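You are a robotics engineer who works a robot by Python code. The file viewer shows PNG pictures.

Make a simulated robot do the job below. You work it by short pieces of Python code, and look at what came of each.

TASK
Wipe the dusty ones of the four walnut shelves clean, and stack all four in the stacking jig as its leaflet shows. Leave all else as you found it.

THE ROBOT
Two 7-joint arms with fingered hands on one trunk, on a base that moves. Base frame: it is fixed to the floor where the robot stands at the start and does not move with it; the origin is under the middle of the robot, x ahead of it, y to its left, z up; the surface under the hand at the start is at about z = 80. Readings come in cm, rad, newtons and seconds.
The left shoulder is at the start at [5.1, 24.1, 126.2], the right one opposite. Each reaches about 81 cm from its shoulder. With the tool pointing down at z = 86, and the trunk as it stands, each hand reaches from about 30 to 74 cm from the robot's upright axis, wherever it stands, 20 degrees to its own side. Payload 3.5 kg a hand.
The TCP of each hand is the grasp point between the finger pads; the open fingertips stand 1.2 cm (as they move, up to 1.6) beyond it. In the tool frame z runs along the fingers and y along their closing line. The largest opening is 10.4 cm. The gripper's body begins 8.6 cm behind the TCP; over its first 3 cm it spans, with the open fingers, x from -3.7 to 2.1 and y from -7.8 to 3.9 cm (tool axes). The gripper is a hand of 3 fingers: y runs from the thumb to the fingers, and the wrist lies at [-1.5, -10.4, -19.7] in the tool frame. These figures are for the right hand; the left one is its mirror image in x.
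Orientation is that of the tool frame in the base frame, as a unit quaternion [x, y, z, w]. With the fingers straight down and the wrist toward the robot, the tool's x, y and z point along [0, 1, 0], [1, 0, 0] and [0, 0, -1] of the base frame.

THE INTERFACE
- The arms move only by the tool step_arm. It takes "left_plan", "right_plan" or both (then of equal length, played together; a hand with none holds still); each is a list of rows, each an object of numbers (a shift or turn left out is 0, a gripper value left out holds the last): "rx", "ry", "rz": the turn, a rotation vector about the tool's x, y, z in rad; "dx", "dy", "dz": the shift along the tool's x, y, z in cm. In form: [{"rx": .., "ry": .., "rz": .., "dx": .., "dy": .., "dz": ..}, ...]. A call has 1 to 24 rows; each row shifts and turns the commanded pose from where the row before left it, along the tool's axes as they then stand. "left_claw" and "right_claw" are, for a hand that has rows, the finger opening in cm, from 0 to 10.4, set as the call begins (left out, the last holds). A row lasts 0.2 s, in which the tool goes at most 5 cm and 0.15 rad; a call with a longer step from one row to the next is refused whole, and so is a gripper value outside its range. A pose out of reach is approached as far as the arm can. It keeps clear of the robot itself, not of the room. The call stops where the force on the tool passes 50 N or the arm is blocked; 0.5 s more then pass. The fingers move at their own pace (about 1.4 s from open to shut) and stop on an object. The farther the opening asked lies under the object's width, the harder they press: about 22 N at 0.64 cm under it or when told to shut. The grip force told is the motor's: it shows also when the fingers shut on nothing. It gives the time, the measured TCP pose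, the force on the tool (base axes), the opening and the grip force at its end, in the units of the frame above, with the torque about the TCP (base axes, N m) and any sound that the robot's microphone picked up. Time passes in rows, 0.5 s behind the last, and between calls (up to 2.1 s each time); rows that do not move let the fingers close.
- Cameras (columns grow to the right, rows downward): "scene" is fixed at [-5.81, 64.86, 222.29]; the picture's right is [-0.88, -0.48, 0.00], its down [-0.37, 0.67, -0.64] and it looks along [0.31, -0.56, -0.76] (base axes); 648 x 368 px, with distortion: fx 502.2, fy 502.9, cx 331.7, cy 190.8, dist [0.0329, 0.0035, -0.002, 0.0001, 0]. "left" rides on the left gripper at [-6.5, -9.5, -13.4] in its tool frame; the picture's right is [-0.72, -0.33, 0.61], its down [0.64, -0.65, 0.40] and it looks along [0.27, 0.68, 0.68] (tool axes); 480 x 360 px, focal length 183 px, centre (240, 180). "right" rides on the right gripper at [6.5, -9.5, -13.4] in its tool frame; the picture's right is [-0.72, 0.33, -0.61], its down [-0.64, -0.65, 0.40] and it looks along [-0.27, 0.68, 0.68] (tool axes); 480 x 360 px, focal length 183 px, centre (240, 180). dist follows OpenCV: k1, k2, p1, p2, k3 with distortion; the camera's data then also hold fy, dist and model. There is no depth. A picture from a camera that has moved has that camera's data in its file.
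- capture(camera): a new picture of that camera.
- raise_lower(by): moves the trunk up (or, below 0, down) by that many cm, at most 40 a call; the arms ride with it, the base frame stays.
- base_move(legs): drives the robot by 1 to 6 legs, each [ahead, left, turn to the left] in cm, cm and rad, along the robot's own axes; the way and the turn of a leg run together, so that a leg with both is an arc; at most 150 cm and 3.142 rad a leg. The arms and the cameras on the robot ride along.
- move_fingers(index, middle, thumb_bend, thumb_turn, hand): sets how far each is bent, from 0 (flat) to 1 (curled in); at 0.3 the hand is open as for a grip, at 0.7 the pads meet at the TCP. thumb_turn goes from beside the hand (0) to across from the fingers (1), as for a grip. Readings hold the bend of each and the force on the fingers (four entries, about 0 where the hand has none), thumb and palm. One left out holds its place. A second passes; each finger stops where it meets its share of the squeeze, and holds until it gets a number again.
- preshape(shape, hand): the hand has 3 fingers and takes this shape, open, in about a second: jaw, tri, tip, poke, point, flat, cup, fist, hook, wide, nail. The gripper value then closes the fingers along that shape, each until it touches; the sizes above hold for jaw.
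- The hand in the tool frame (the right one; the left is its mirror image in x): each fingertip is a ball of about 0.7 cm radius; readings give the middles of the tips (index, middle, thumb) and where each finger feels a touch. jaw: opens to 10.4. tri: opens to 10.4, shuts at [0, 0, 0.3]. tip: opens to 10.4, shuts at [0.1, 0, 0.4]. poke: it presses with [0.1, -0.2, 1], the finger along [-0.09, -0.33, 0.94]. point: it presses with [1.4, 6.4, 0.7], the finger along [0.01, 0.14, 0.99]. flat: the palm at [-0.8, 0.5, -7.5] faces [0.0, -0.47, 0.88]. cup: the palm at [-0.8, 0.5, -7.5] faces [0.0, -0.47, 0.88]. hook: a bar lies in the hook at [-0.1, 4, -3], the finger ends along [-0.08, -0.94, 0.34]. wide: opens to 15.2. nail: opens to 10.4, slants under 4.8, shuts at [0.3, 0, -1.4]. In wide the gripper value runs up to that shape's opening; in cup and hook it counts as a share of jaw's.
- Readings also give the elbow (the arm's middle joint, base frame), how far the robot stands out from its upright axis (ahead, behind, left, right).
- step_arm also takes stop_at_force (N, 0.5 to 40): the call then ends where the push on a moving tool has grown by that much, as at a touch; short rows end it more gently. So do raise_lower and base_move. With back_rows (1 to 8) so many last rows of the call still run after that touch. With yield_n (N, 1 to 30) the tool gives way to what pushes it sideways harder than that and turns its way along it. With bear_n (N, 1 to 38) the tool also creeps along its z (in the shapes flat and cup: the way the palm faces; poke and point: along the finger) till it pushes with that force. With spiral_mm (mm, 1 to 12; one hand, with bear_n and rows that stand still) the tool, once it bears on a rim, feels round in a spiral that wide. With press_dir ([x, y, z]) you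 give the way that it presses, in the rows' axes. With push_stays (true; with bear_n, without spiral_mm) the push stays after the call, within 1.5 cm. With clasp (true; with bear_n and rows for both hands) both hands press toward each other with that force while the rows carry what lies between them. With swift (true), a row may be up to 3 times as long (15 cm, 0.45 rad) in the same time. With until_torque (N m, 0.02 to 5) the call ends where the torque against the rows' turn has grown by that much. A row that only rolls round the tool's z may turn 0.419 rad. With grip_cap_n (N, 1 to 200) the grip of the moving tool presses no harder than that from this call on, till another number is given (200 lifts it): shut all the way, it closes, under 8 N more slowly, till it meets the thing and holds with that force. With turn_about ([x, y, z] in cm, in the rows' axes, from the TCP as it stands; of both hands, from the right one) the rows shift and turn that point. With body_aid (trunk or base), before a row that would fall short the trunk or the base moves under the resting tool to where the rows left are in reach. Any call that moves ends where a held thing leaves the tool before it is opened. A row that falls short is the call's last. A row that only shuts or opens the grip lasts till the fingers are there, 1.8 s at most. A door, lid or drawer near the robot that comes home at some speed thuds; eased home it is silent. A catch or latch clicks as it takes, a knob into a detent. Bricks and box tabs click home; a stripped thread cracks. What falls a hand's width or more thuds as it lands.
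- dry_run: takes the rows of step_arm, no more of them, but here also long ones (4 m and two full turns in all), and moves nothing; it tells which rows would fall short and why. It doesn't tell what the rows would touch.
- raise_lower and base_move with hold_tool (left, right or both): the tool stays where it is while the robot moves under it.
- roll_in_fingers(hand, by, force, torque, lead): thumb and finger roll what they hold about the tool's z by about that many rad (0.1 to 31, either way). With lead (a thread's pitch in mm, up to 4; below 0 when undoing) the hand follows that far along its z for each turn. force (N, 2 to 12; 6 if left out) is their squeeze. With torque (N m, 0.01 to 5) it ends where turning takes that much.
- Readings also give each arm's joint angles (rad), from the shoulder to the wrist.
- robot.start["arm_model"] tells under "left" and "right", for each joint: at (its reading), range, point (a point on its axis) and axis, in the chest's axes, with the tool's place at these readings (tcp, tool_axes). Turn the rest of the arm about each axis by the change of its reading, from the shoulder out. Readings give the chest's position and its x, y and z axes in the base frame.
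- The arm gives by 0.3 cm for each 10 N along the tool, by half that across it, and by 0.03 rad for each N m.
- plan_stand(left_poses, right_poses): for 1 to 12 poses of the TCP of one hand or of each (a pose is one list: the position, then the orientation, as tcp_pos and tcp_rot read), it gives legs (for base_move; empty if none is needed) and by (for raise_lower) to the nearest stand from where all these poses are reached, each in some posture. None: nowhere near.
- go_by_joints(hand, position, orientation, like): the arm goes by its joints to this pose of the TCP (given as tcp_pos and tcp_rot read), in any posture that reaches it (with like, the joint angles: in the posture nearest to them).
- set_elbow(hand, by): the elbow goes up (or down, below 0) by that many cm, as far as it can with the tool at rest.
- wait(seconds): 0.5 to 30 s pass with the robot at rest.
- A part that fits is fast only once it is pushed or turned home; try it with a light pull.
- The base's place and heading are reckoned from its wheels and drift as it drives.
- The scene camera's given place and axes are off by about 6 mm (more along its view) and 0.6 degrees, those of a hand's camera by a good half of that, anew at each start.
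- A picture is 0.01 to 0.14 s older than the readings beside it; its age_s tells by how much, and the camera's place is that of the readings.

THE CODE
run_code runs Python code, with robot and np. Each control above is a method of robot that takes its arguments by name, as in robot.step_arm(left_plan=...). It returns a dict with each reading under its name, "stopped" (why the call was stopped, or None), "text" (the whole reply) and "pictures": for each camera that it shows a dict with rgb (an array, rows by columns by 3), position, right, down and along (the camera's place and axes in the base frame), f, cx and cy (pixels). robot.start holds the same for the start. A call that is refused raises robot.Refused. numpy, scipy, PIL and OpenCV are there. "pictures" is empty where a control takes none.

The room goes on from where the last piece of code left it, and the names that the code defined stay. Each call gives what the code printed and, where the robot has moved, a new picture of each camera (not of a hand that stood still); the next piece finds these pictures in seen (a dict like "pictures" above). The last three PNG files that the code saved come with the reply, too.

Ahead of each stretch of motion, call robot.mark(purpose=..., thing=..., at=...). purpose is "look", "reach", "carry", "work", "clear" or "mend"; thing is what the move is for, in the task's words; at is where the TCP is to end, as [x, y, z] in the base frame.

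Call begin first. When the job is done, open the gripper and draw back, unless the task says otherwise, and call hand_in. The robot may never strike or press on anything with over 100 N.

Request:
begin()

```text
The code runs in /workdir/runs/start0.
clock: 0.0
left_tcp_pos: [52.8, 0.85, 112.05]
left_tcp_rot: [0.707, 0.707, 0.001, 0.0]
left_ft_force: [0.3, 0.9, 0.2]
left_wrist_torque: [0.02, 0.02, 0.01]
left_opening: 10.38
left_finger_force: 0.0
left_shape: jaw
left_bend: [0.3, 0.3, 0.3, 0.97]
left_finger forces: [0.0, 0.1, 0.1, 0.1, 0.0, 0.0]
left_fingertips: [[-0.62, 5.8, 0.25], [1.15, 5.86, 0.35], [0.0, -5.95, 0.23]]
left_joint angles: [1.07, -0.131, -0.616, 1.662, 0.099, -2.009, 0.665]
left_elbow: [31.02, 18.37, 111.79]
right_tcp_pos: [34.36, -37.61, 100.9]
right_tcp_rot: [0.707, 0.707, 0.001, -0.001]
right_ft_force: [0.4, 0.3, -0.5]
right_wrist_torque: [-0.02, 0.01, 0.01]
right_opening: 10.36
right_finger_force: 0.2
right_shape: jaw
right_bend: [0.3, 0.3, 0.3, 0.97]
right_finger forces: [0.0, 0.1, 0.1, 0.0, 0.1, 0.0]
right_fingertips: [[0.59, 5.78, 0.28], [-1.11, 5.92, 0.43], [-0.04, -5.85, 0.14]]
right_joint angles: [-0.377, 0.963, 0.534, 2.466, 0.897, -1.403, 0.483]
right_elbow: [0.23, -49.44, 110.81]
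trunk travel left (down, up): [-35.8, 39.6]
robot x, y, heading: [0.15, 0.05, -0.001]
stands out: [60.3, 24.0, 30.0, 57.3]
chest position: [3.13, 0.01, 126.34]
chest axes: [[0.9963, 0.0, -0.0859], [0.0, 1.0, 0.0], [0.0859, 0.0, 0.9963]]
at 0 s; pictures: scene, right, left
```

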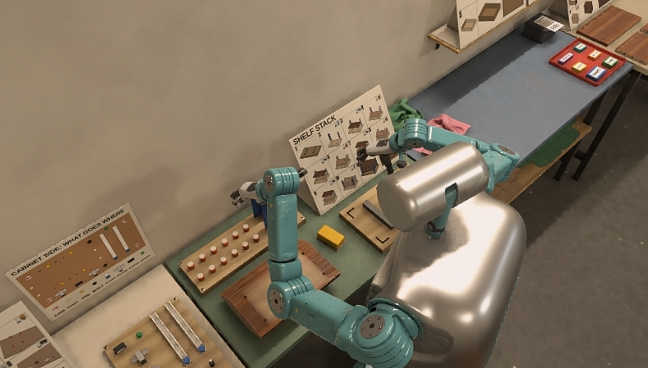

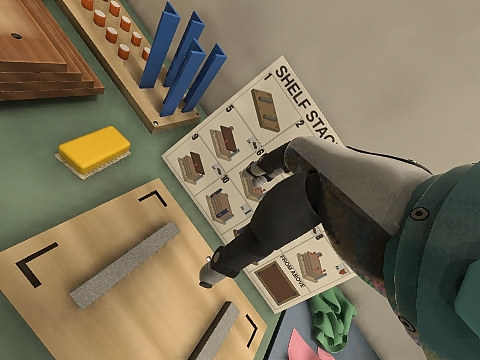

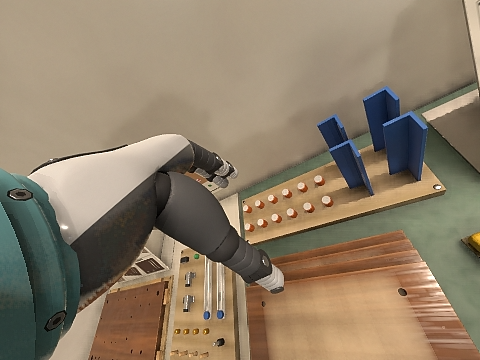

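```python
import numpy as np, cv2
from PIL import Image
print(robot.start.keys())
for k,v in robot.start['pictures'].items():
    print(k,{a:(b if a!='rgb' else b.shape) for a,b in v.items()})
def save(p,name,box=None,s=3):
    im=p['rgb'] if isinstance(p,dict) else p
    im=Image.fromarray(np.asarray(im).astype(np.uint8))
    if box: im=im.crop(box)
    im=im.resize((int(im.width*s),int(im.height*s)),Image.LANCZOS)
    im.save(name)
P0=robot.start['pictures']
save(P0['scene'],'a.png',(150,70,480,350),4)
save(P0['right'],'b.png',None,3)
save(P0['left'],'c.png',None,3)
print(robot.start['arm_model'])
```

```text
dict_keys(['stopped', 'text', 'clock', 'left_tcp_pos', 'left_tcp_rot', 'left_ft_force', 'left_wrist_torque', 'left_opening', 'left_finger_force', 'left_shape', 'left_bend', 'left_finger forces', 'left_fingertips', 'left_joint angles', 'left_elbow', 'right_tcp_pos', 'right_tcp_rot', 'right_ft_force', 'right_wrist_torque', 'right_opening', 'right_finger_force', 'right_shape', 'right_bend', 'right_finger forces', 'right_fingertips', 'right_joint angles', 'right_elbow', 'trunk travel left (down, up)', 'robot x, y, heading', 'stands out', 'chest position', 'chest axes', 'pictures', 'arm_model'])
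scene {'position': array([ -5.81,  64.86, 222.29]), 'right': array([-0.8765, -0.4815,  0.    ]), 'down': array([-0.3682,  0.6703, -0.6443]), 'along': array([ 0.3102, -0.5647, -0.7648]), 'f': 502.2, 'cx': 331.7, 'cy': 190.8, 'fy': 502.9, 'dist': array([ 0.0329,  0.0035, -0.002 ,  0.0001,  0.    ]), 'model': 'radial', 'age_s': 0.11, 'rgb': (368, 648, 3)}
right {'position': array([ 25.1 , -30.99, 114.49]), 'right': array([ 0.3283, -0.7183,  0.6134]), 'down': array([-0.6514, -0.6425, -0.4037]), 'along': array([ 0.6841, -0.267 , -0.6788]), 'f': 182.8, 'cx': 240.0, 'cy': 180.0, 'age_s': 0.128, 'rgb': (360, 480, 3)}
left {'position': array([ 43.32,  -5.5 , 125.44]), 'right': array([-0.3257, -0.7194, -0.6135]), 'down': array([-0.653 ,  0.6403, -0.4043]), 'along': array([ 0.6838,  0.2688, -0.6784]), 'f': 182.8, 'cx': 240.0, 'cy': 180.0, 'age_s': 0.135, 'rgb': (360, 480, 3)}
{'left': {'at': [1.06954, -0.13073, -0.61645, 1.66155, 0.10018, -2.00957, 0.66549], 'range': [[-1.15192, 2.96706], [-0.40143, 2.56563], [-2.56563, 2.56563], [0.03491, 2.51327], [-2.86234, 2.86234], [-2.00713, 2.00713], [-3.00197, 3.00197]], 'point': [[2.0, 17.35, 0.0], [2.0, 24.05, 0.0], [9.87, 22.87, -4.31], [29.16, 18.47, -12.21], [33.92, 12.97, -6.32], [38.58, 2.39, 8.67], [42.26, 2.39, 4.58]], 'axis': [[0.0, -1.0, 0.0], [0.4806, 0.0, 0.877], [-0.8695, 0.1304, 0.4765], [-0.3711, -0.809, -0.4559], [-0.2459, 0.5591, -0.7918], [-0.4588, -0.7867, -0.413], [-0.6684, -0.0006, 0.7438]], 'slides': [False, False, False, False, False, False, False], 'tcp': [50.69, 0.89, -10.08], 'tool_axes': [[-0.0005, 1.0, 0.0003], [0.9963, 0.0005, 0.0862], [0.0862, 0.0003, -0.9963]]}, 'right': {'at': [-0.37682, 0.96342, 0.53459, 2.46632, 0.89797, -1.40394, 0.48346], 'range': [[-1.15192, 2.96706], [-0.40143, 2.56563], [-2.56563, 2.56563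], [0.03491, 2.51327], [-2.86234, 2.86234], [-2.00713, 2.00713], [-3.00197, 3.00197]], 'point': [[2.0, -17.35, 0.0], [2.0, -24.05, 0.0], [0.1, -31.48, -4.8], [-1.59, -49.65, -15.8], [6.94, -47.69, -12.49], [21.34, -39.0, -3.79], [25.01, -39.0, -7.89]], 'axis': [[0.0, -1.0, 0.0], [-0.9299, 0.0, 0.3679], [-0.21, -0.8212, -0.5307], [-0.2138, -0.4911, 0.8445], [0.7602, 0.4592, 0.4595], [0.3465, -0.8849, 0.3111], [0.6682, 0.0001, -0.744]], 'slides': [False, False, False, False, False, False, False], 'tcp': [33.43, -37.49, -22.55], 'tool_axes': [[-0.0008, 1.0, -0.0007], [0.9963, 0.0009, 0.0859], [0.0859, -0.0006, -0.9963]]}}
at 0 s; pictures: a.png, b.png, c.png
```

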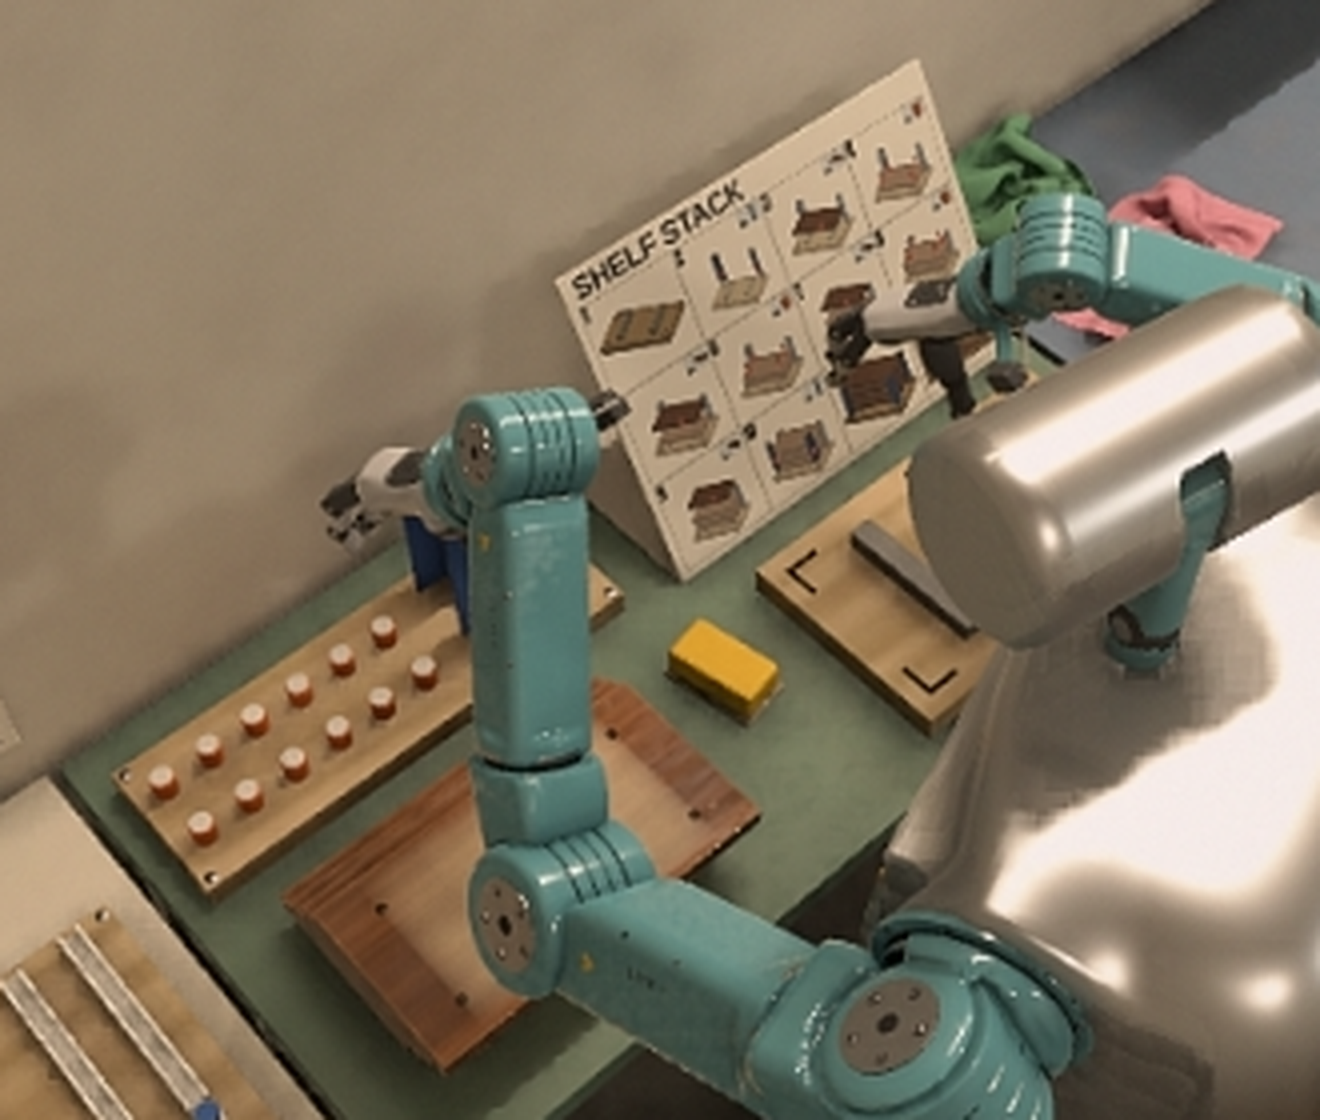

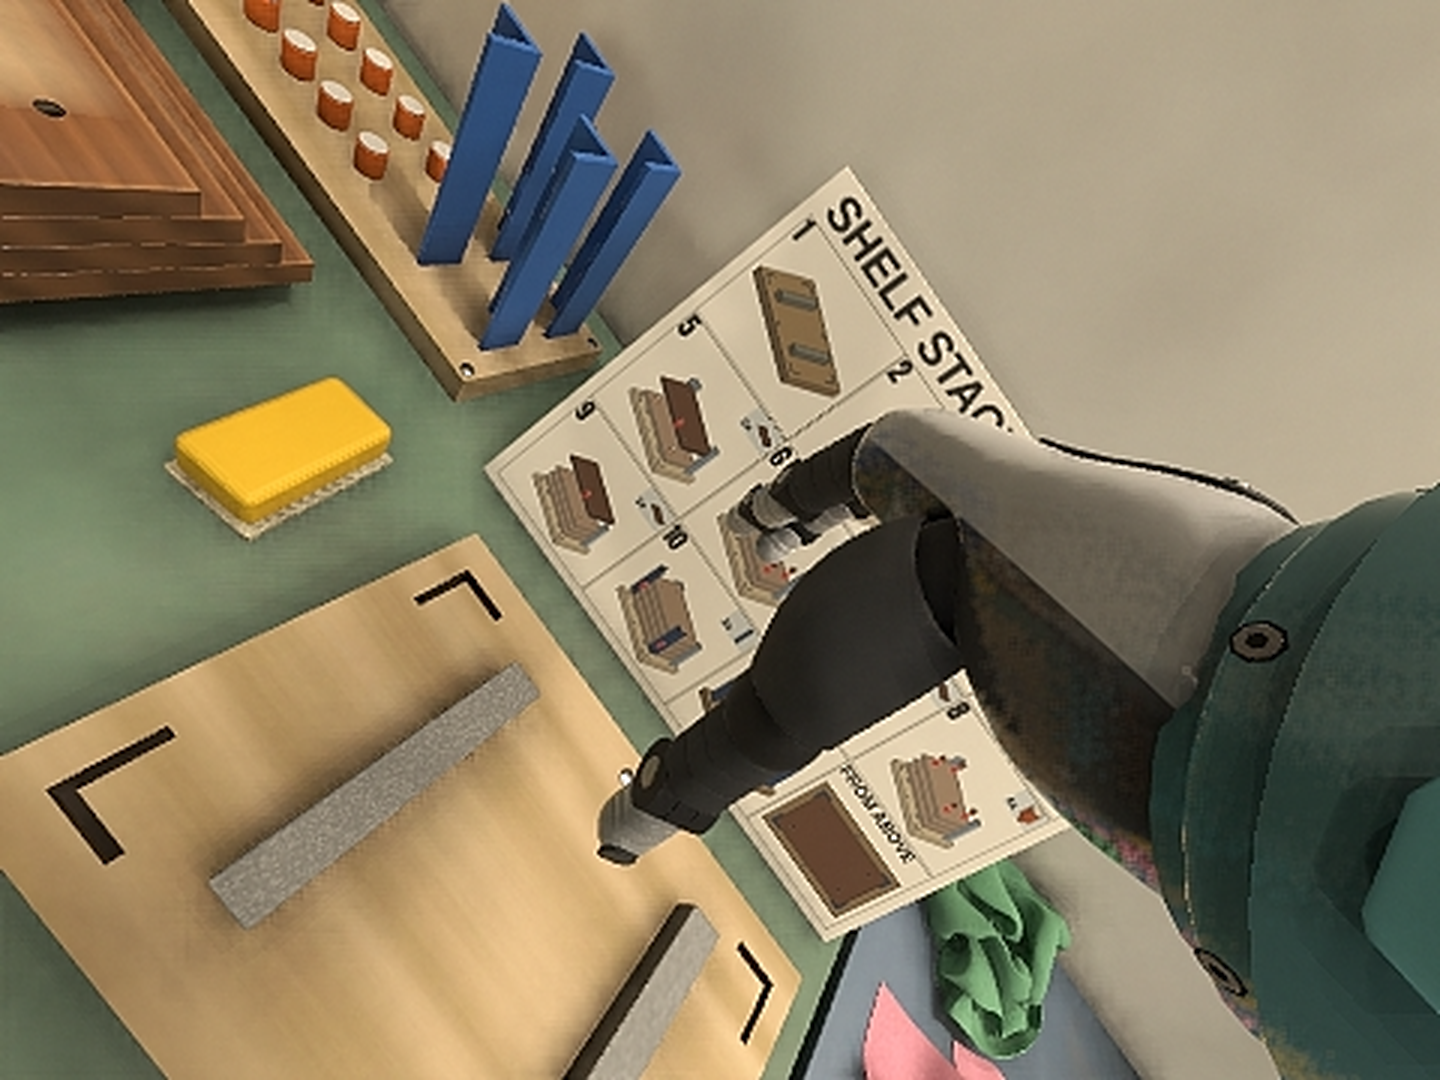

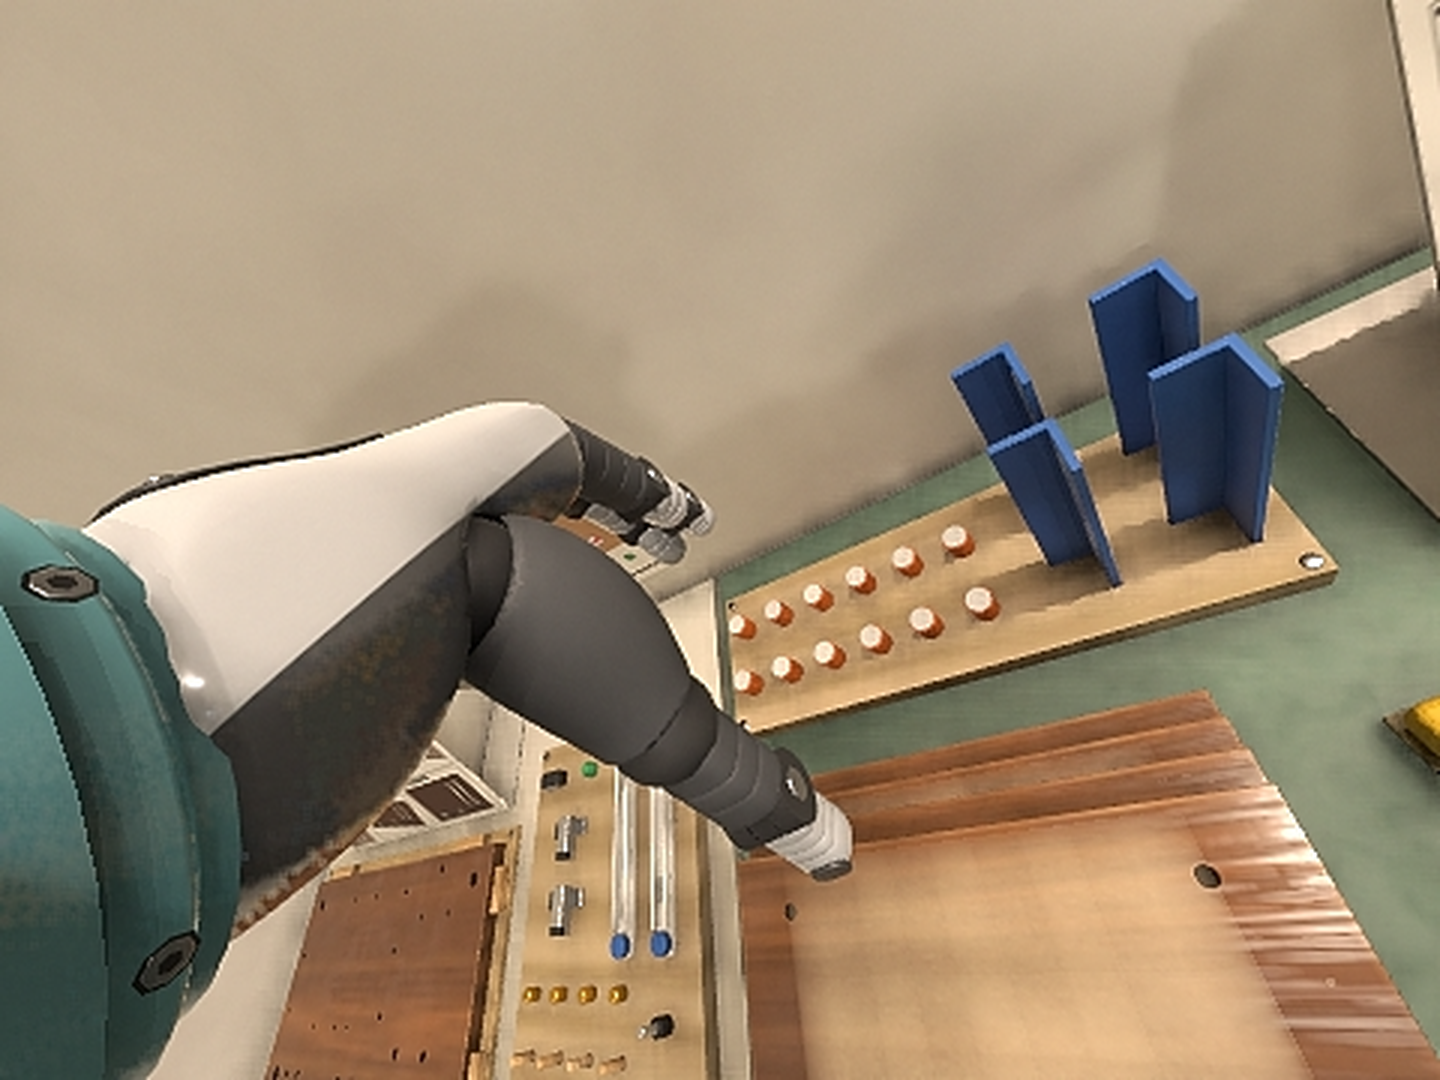

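```python
from scipy.spatial.transform import Rotation as R
from scipy.optimize import least_squares
def camM(p): return np.array([p['right'],p['down'],p['along']],float)
def proj(p,X):
    X=np.atleast_2d(np.array(X,float)); c=(X-np.array(p['position']))@camM(p).T
    x=c[:,0]/c[:,2]; y=c[:,1]/c[:,2]
    if 'dist' in p and p.get('dist') is not None:
        k1,k2,p1,p2,k3=p['dist']; r2=x*x+y*y; d=1+k1*r2+k2*r2**2+k3*r2**3
        x,y=x*d+2*p1*x*y+p2*(r2+2*x*x), y*d+p1*(r2+2*y*y)+2*p2*x*y
    return np.stack([p['f']*x+p['cx'],p.get('fy',p['f'])*y+p['cy']],1)
def ray(p,u,v):
    x=(u-p['cx'])/p['f']; y=(v-p['cy'])/p.get('fy',p['f'])
    if 'dist' in p and p.get('dist') is not None:
        q=cv2.undistortPoints(np.array([[[x,y]]],float),np.eye(3),np.array(p['dist']))[0,0]; x,y=q
    d=np.array([x,y,1.])@camM(p); return d/np.linalg.norm(d)
def onz(p,u,v,z):
    d=ray(p,u,v); o=np.array(p['position']); return o+d*(z-o[2])/d[2]
def tri(obs):
    A=np.zeros((3,3));b=np.zeros(3)
    for p,u,v in obs:
        d=ray(p,u,v);M=np.eye(3)-np.outer(d,d);A+=M;b+=M@np.array(p['position'])
    X=np.linalg.solve(A,b)
    return X,[np.round(proj(p,X)[0]-[u,v],1).tolist() for p,u,v in obs]
def ortho(p,z,xr,yr,s=10,name=None,grid=5):
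    # picture: up = +x, left = +y
    xs=np.arange(xr[1],xr[0],-1/s); ys=np.arange(yr[1],yr[0],-1/s)
    Y,X=np.meshgrid(ys,xs); pts=np.stack([X.ravel(),Y.ravel(),np.full(X.size,z)],1)
    uv=proj(p,pts).astype(np.float32)-0.5
    dep=(pts-np.array(p['position']))@np.array(p['along']); uv[dep<1]=-100
    im=cv2.remap(np.asarray(p['rgb']).astype(np.uint8),uv[:,0].reshape(X.shape),uv[:,1].reshape(X.shape),cv2.INTER_CUBIC)
    if grid:
        im=im.copy()
        for x in np.arange(np.ceil(xr[0]/grid)*grid,xr[1],grid):
            r=int(round((xr[1]-x)*s)); cv2.putText(im,f'{x:g}',(0,r),0,0.4,(255,255,0),1)
            for y in np.arange(np.ceil(yr[0]/grid)*grid,yr[1],grid):
                c=int(round((yr[1]-y)*s)); cv2.drawMarker(im,(c,r),(0,255,255),cv2.MARKER_CROSS,5,1)
        for y in np.arange(np.ceil(yr[0]/grid)*grid,yr[1],grid):
            c=int(round((yr[1]-y)*s)); cv2.putText(im,f'{y:g}',(c,10),0,0.4,(255,255,0),1)
    if name: Image.fromarray(im).save(name)
    return im
S=P0['scene'];Rr=P0['right'];L=P0['left']
def sc(x,y): return (150+x/4,70+y/4)
# leaflet corners
for nm,a,b in [('TL',sc(556,279),(848/3,166/3)),('BL',sc(683,582),(485/3,468/3)),('jigFL',sc(757,572),(474/3,534/3)),('partsNR',sc(624,595),(461/3,383/3))]:
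    print(nm,tri([(S,*a),(Rr,*b)]))
print(tri([(S,*sc(610,593)),(Rr,467/3,370/3),(L,1311/3,561/3)]))
ortho(S,80,(20,85),(-70,60),10,'a.png')
src=np.float32([sc(556,279),sc(917,59),sc(683,582),sc(1012,352)])
W,H=1400,1100
Hm=cv2.getPerspectiveTransform(src-0.5,np.float32([[0,0],[W,0],[0,H],[W,H]]))
Image.fromarray(cv2.warpPerspective(S['rgb'],Hm,(W,H),flags=cv2.INTER_LANCZOS4)).save('b.png')
```

```text
TL (array([ 63.26196593, -31.53858582, 106.91923545]), [[-0.6, 2.8], [5.5, -0.2]])
BL (array([ 48.49297125, -26.5484993 ,  82.17569251]), [[0.7, 1.1], [2.1, -1.1]])
jigFL (array([ 42.59647552, -29.10099588,  84.58719167]), [[0.6, 0.8], [1.7, -1.1]])
partsNR (array([ 51.59712086, -21.83160148,  83.67166583]), [[0.8, 1.3], [2.5, -1.1]])
(array([ 52.90306833, -21.09750294,  83.42676814]), [[-0.0, 2.3], [1.2, -1.5], [3.6, -2.6]])
at 0 s; pictures: a.png, b.png
```

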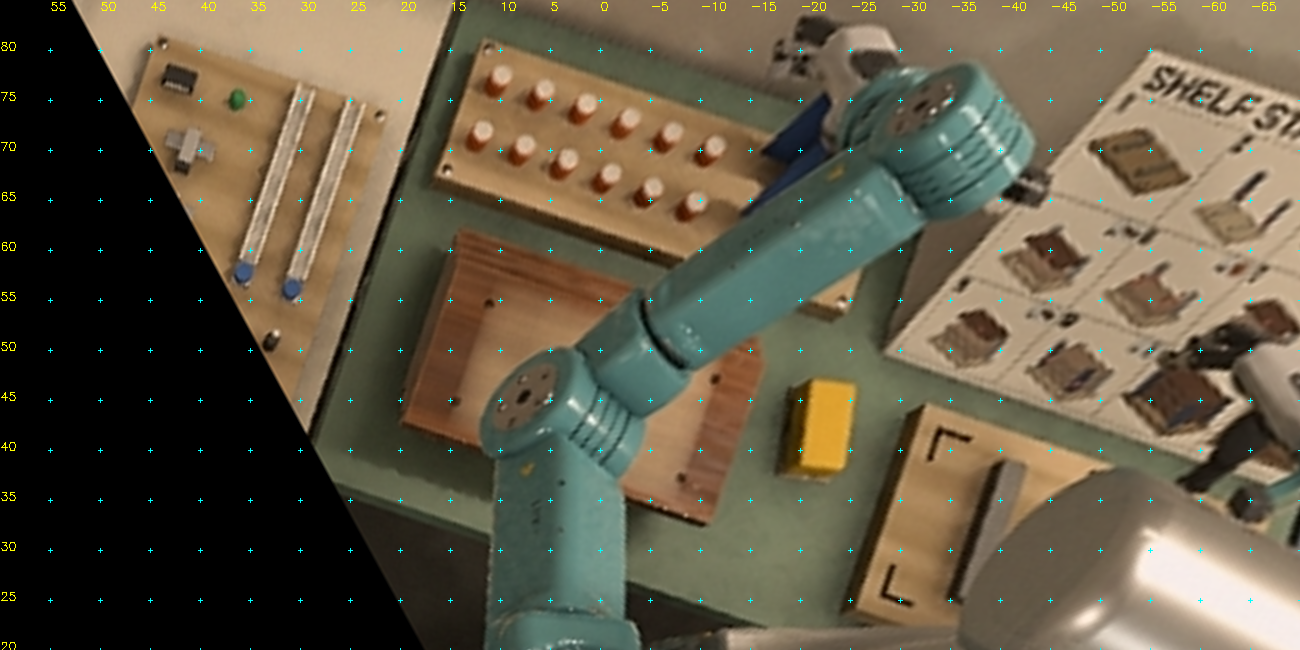

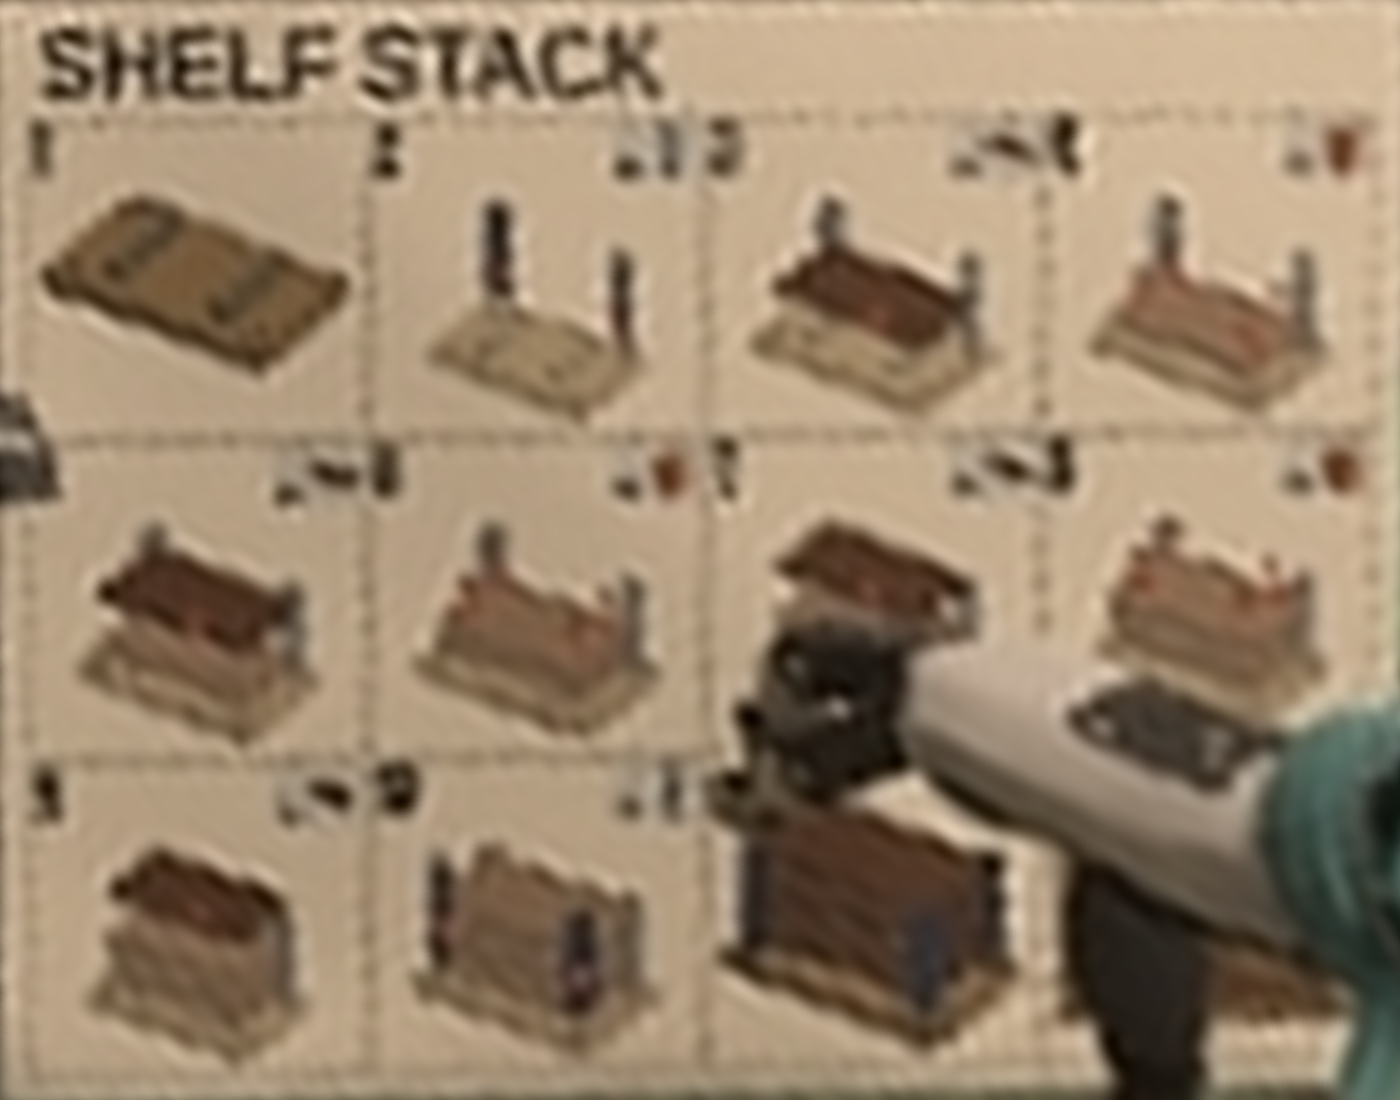

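```python
ortho(Rr,84,(15,75),(-70,10),15,'a.png')
ortho(L,84,(30,85),(-35,30),15,'b.png')
save(Rr,'c.png',(150,50,370,320),6)
```

```text
at 0 s; pictures: a.png, b.png, c.png
```

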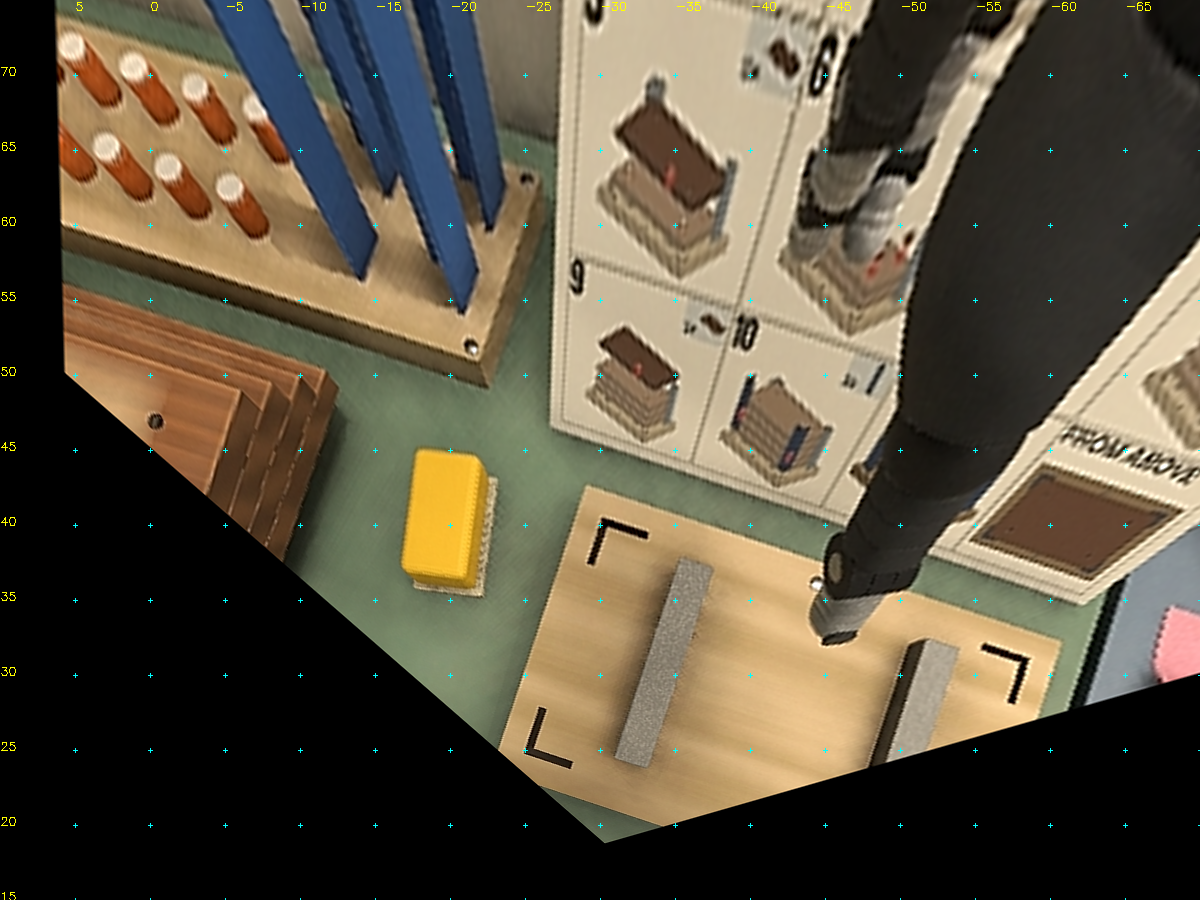

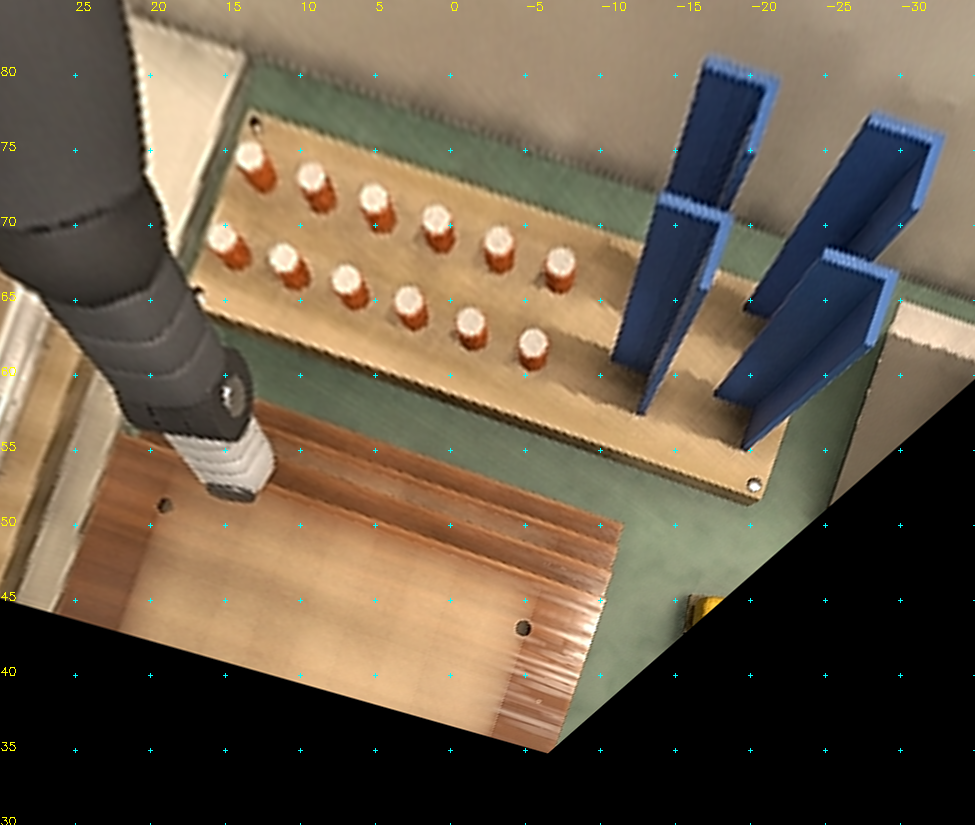

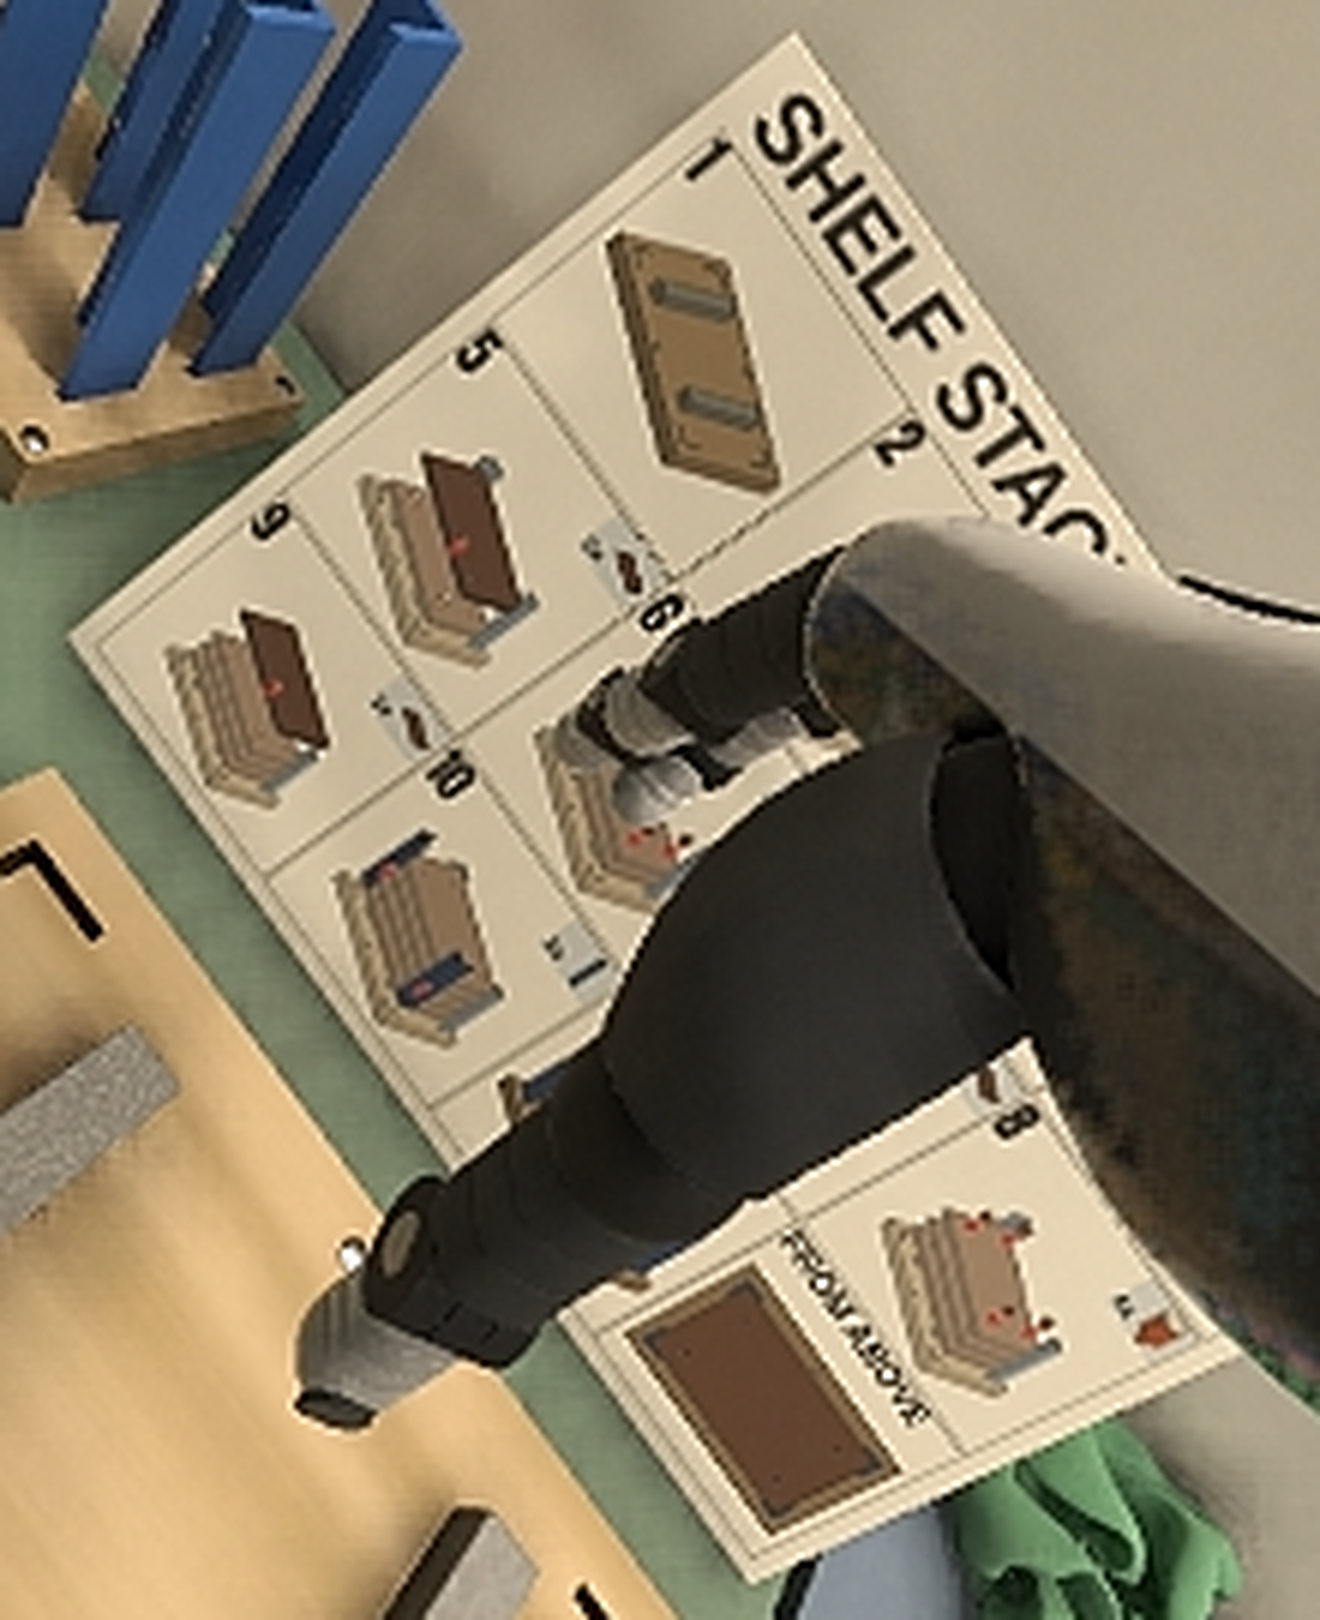

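```python
def crop(p,name,box,s=8,step=10,pts=None,lines=None,gamma=1.0):
    rgb=np.asarray(p['rgb']).astype(np.uint8)
    if gamma!=1.0: rgb=(255*(rgb/255.)**gamma).astype(np.uint8)
    im=Image.fromarray(rgb).crop(box); im=np.array(im.resize((int(im.width*s),int(im.height*s)),Image.BICUBIC))
    if step:
        for x in range((box[0]//step+1)*step,box[2],step):
            c=int((x-box[0])*s); cv2.line(im,(c,0),(c,6),(255,255,0),1); cv2.putText(im,str(x),(c-12,18),0,0.4,(255,255,0),1)
            for y in range((box[1]//step+1)*step,box[3],step):
                cv2.circle(im,(c,int((y-box[1])*s)),1,(0,255,255),-1)
        for y in range((box[1]//step+1)*step,box[3],step):
            r=int((y-box[1])*s); cv2.line(im,(0,r),(6,r),(255,255,0),1); cv2.putText(im,str(y),(8,r+4),0,0.4,(255,255,0),1)
    f=lambda q:(int(round(((q[0]-box[0])*s-0.5)*16)),int(round(((q[1]-box[1])*s-0.5)*16)))
    if pts is not None:
        for q in proj(p,pts):
            if abs(q).max()<3000: cv2.circle(im,f(q),40,(0,255,0),1,cv2.LINE_AA,4)
    if lines is not None:
        for ln in lines:
            q=proj(p,ln)
            if abs(q).max()>3000: continue
            for a,b in zip(q[:-1],q[1:]): cv2.line(im,f(a),f(b),(0,255,0),1,cv2.LINE_AA,4)
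    if name: Image.fromarray(im).save(name)
    return im
crop(S,'a.png',(170,190,400,350),6)
crop(Rr,'b.png',(0,0,210,190),6)
crop(L,'c.png',(235,75,480,360),5)
```

```text
at 0 s; pictures: a.png, b.png, c.png
```

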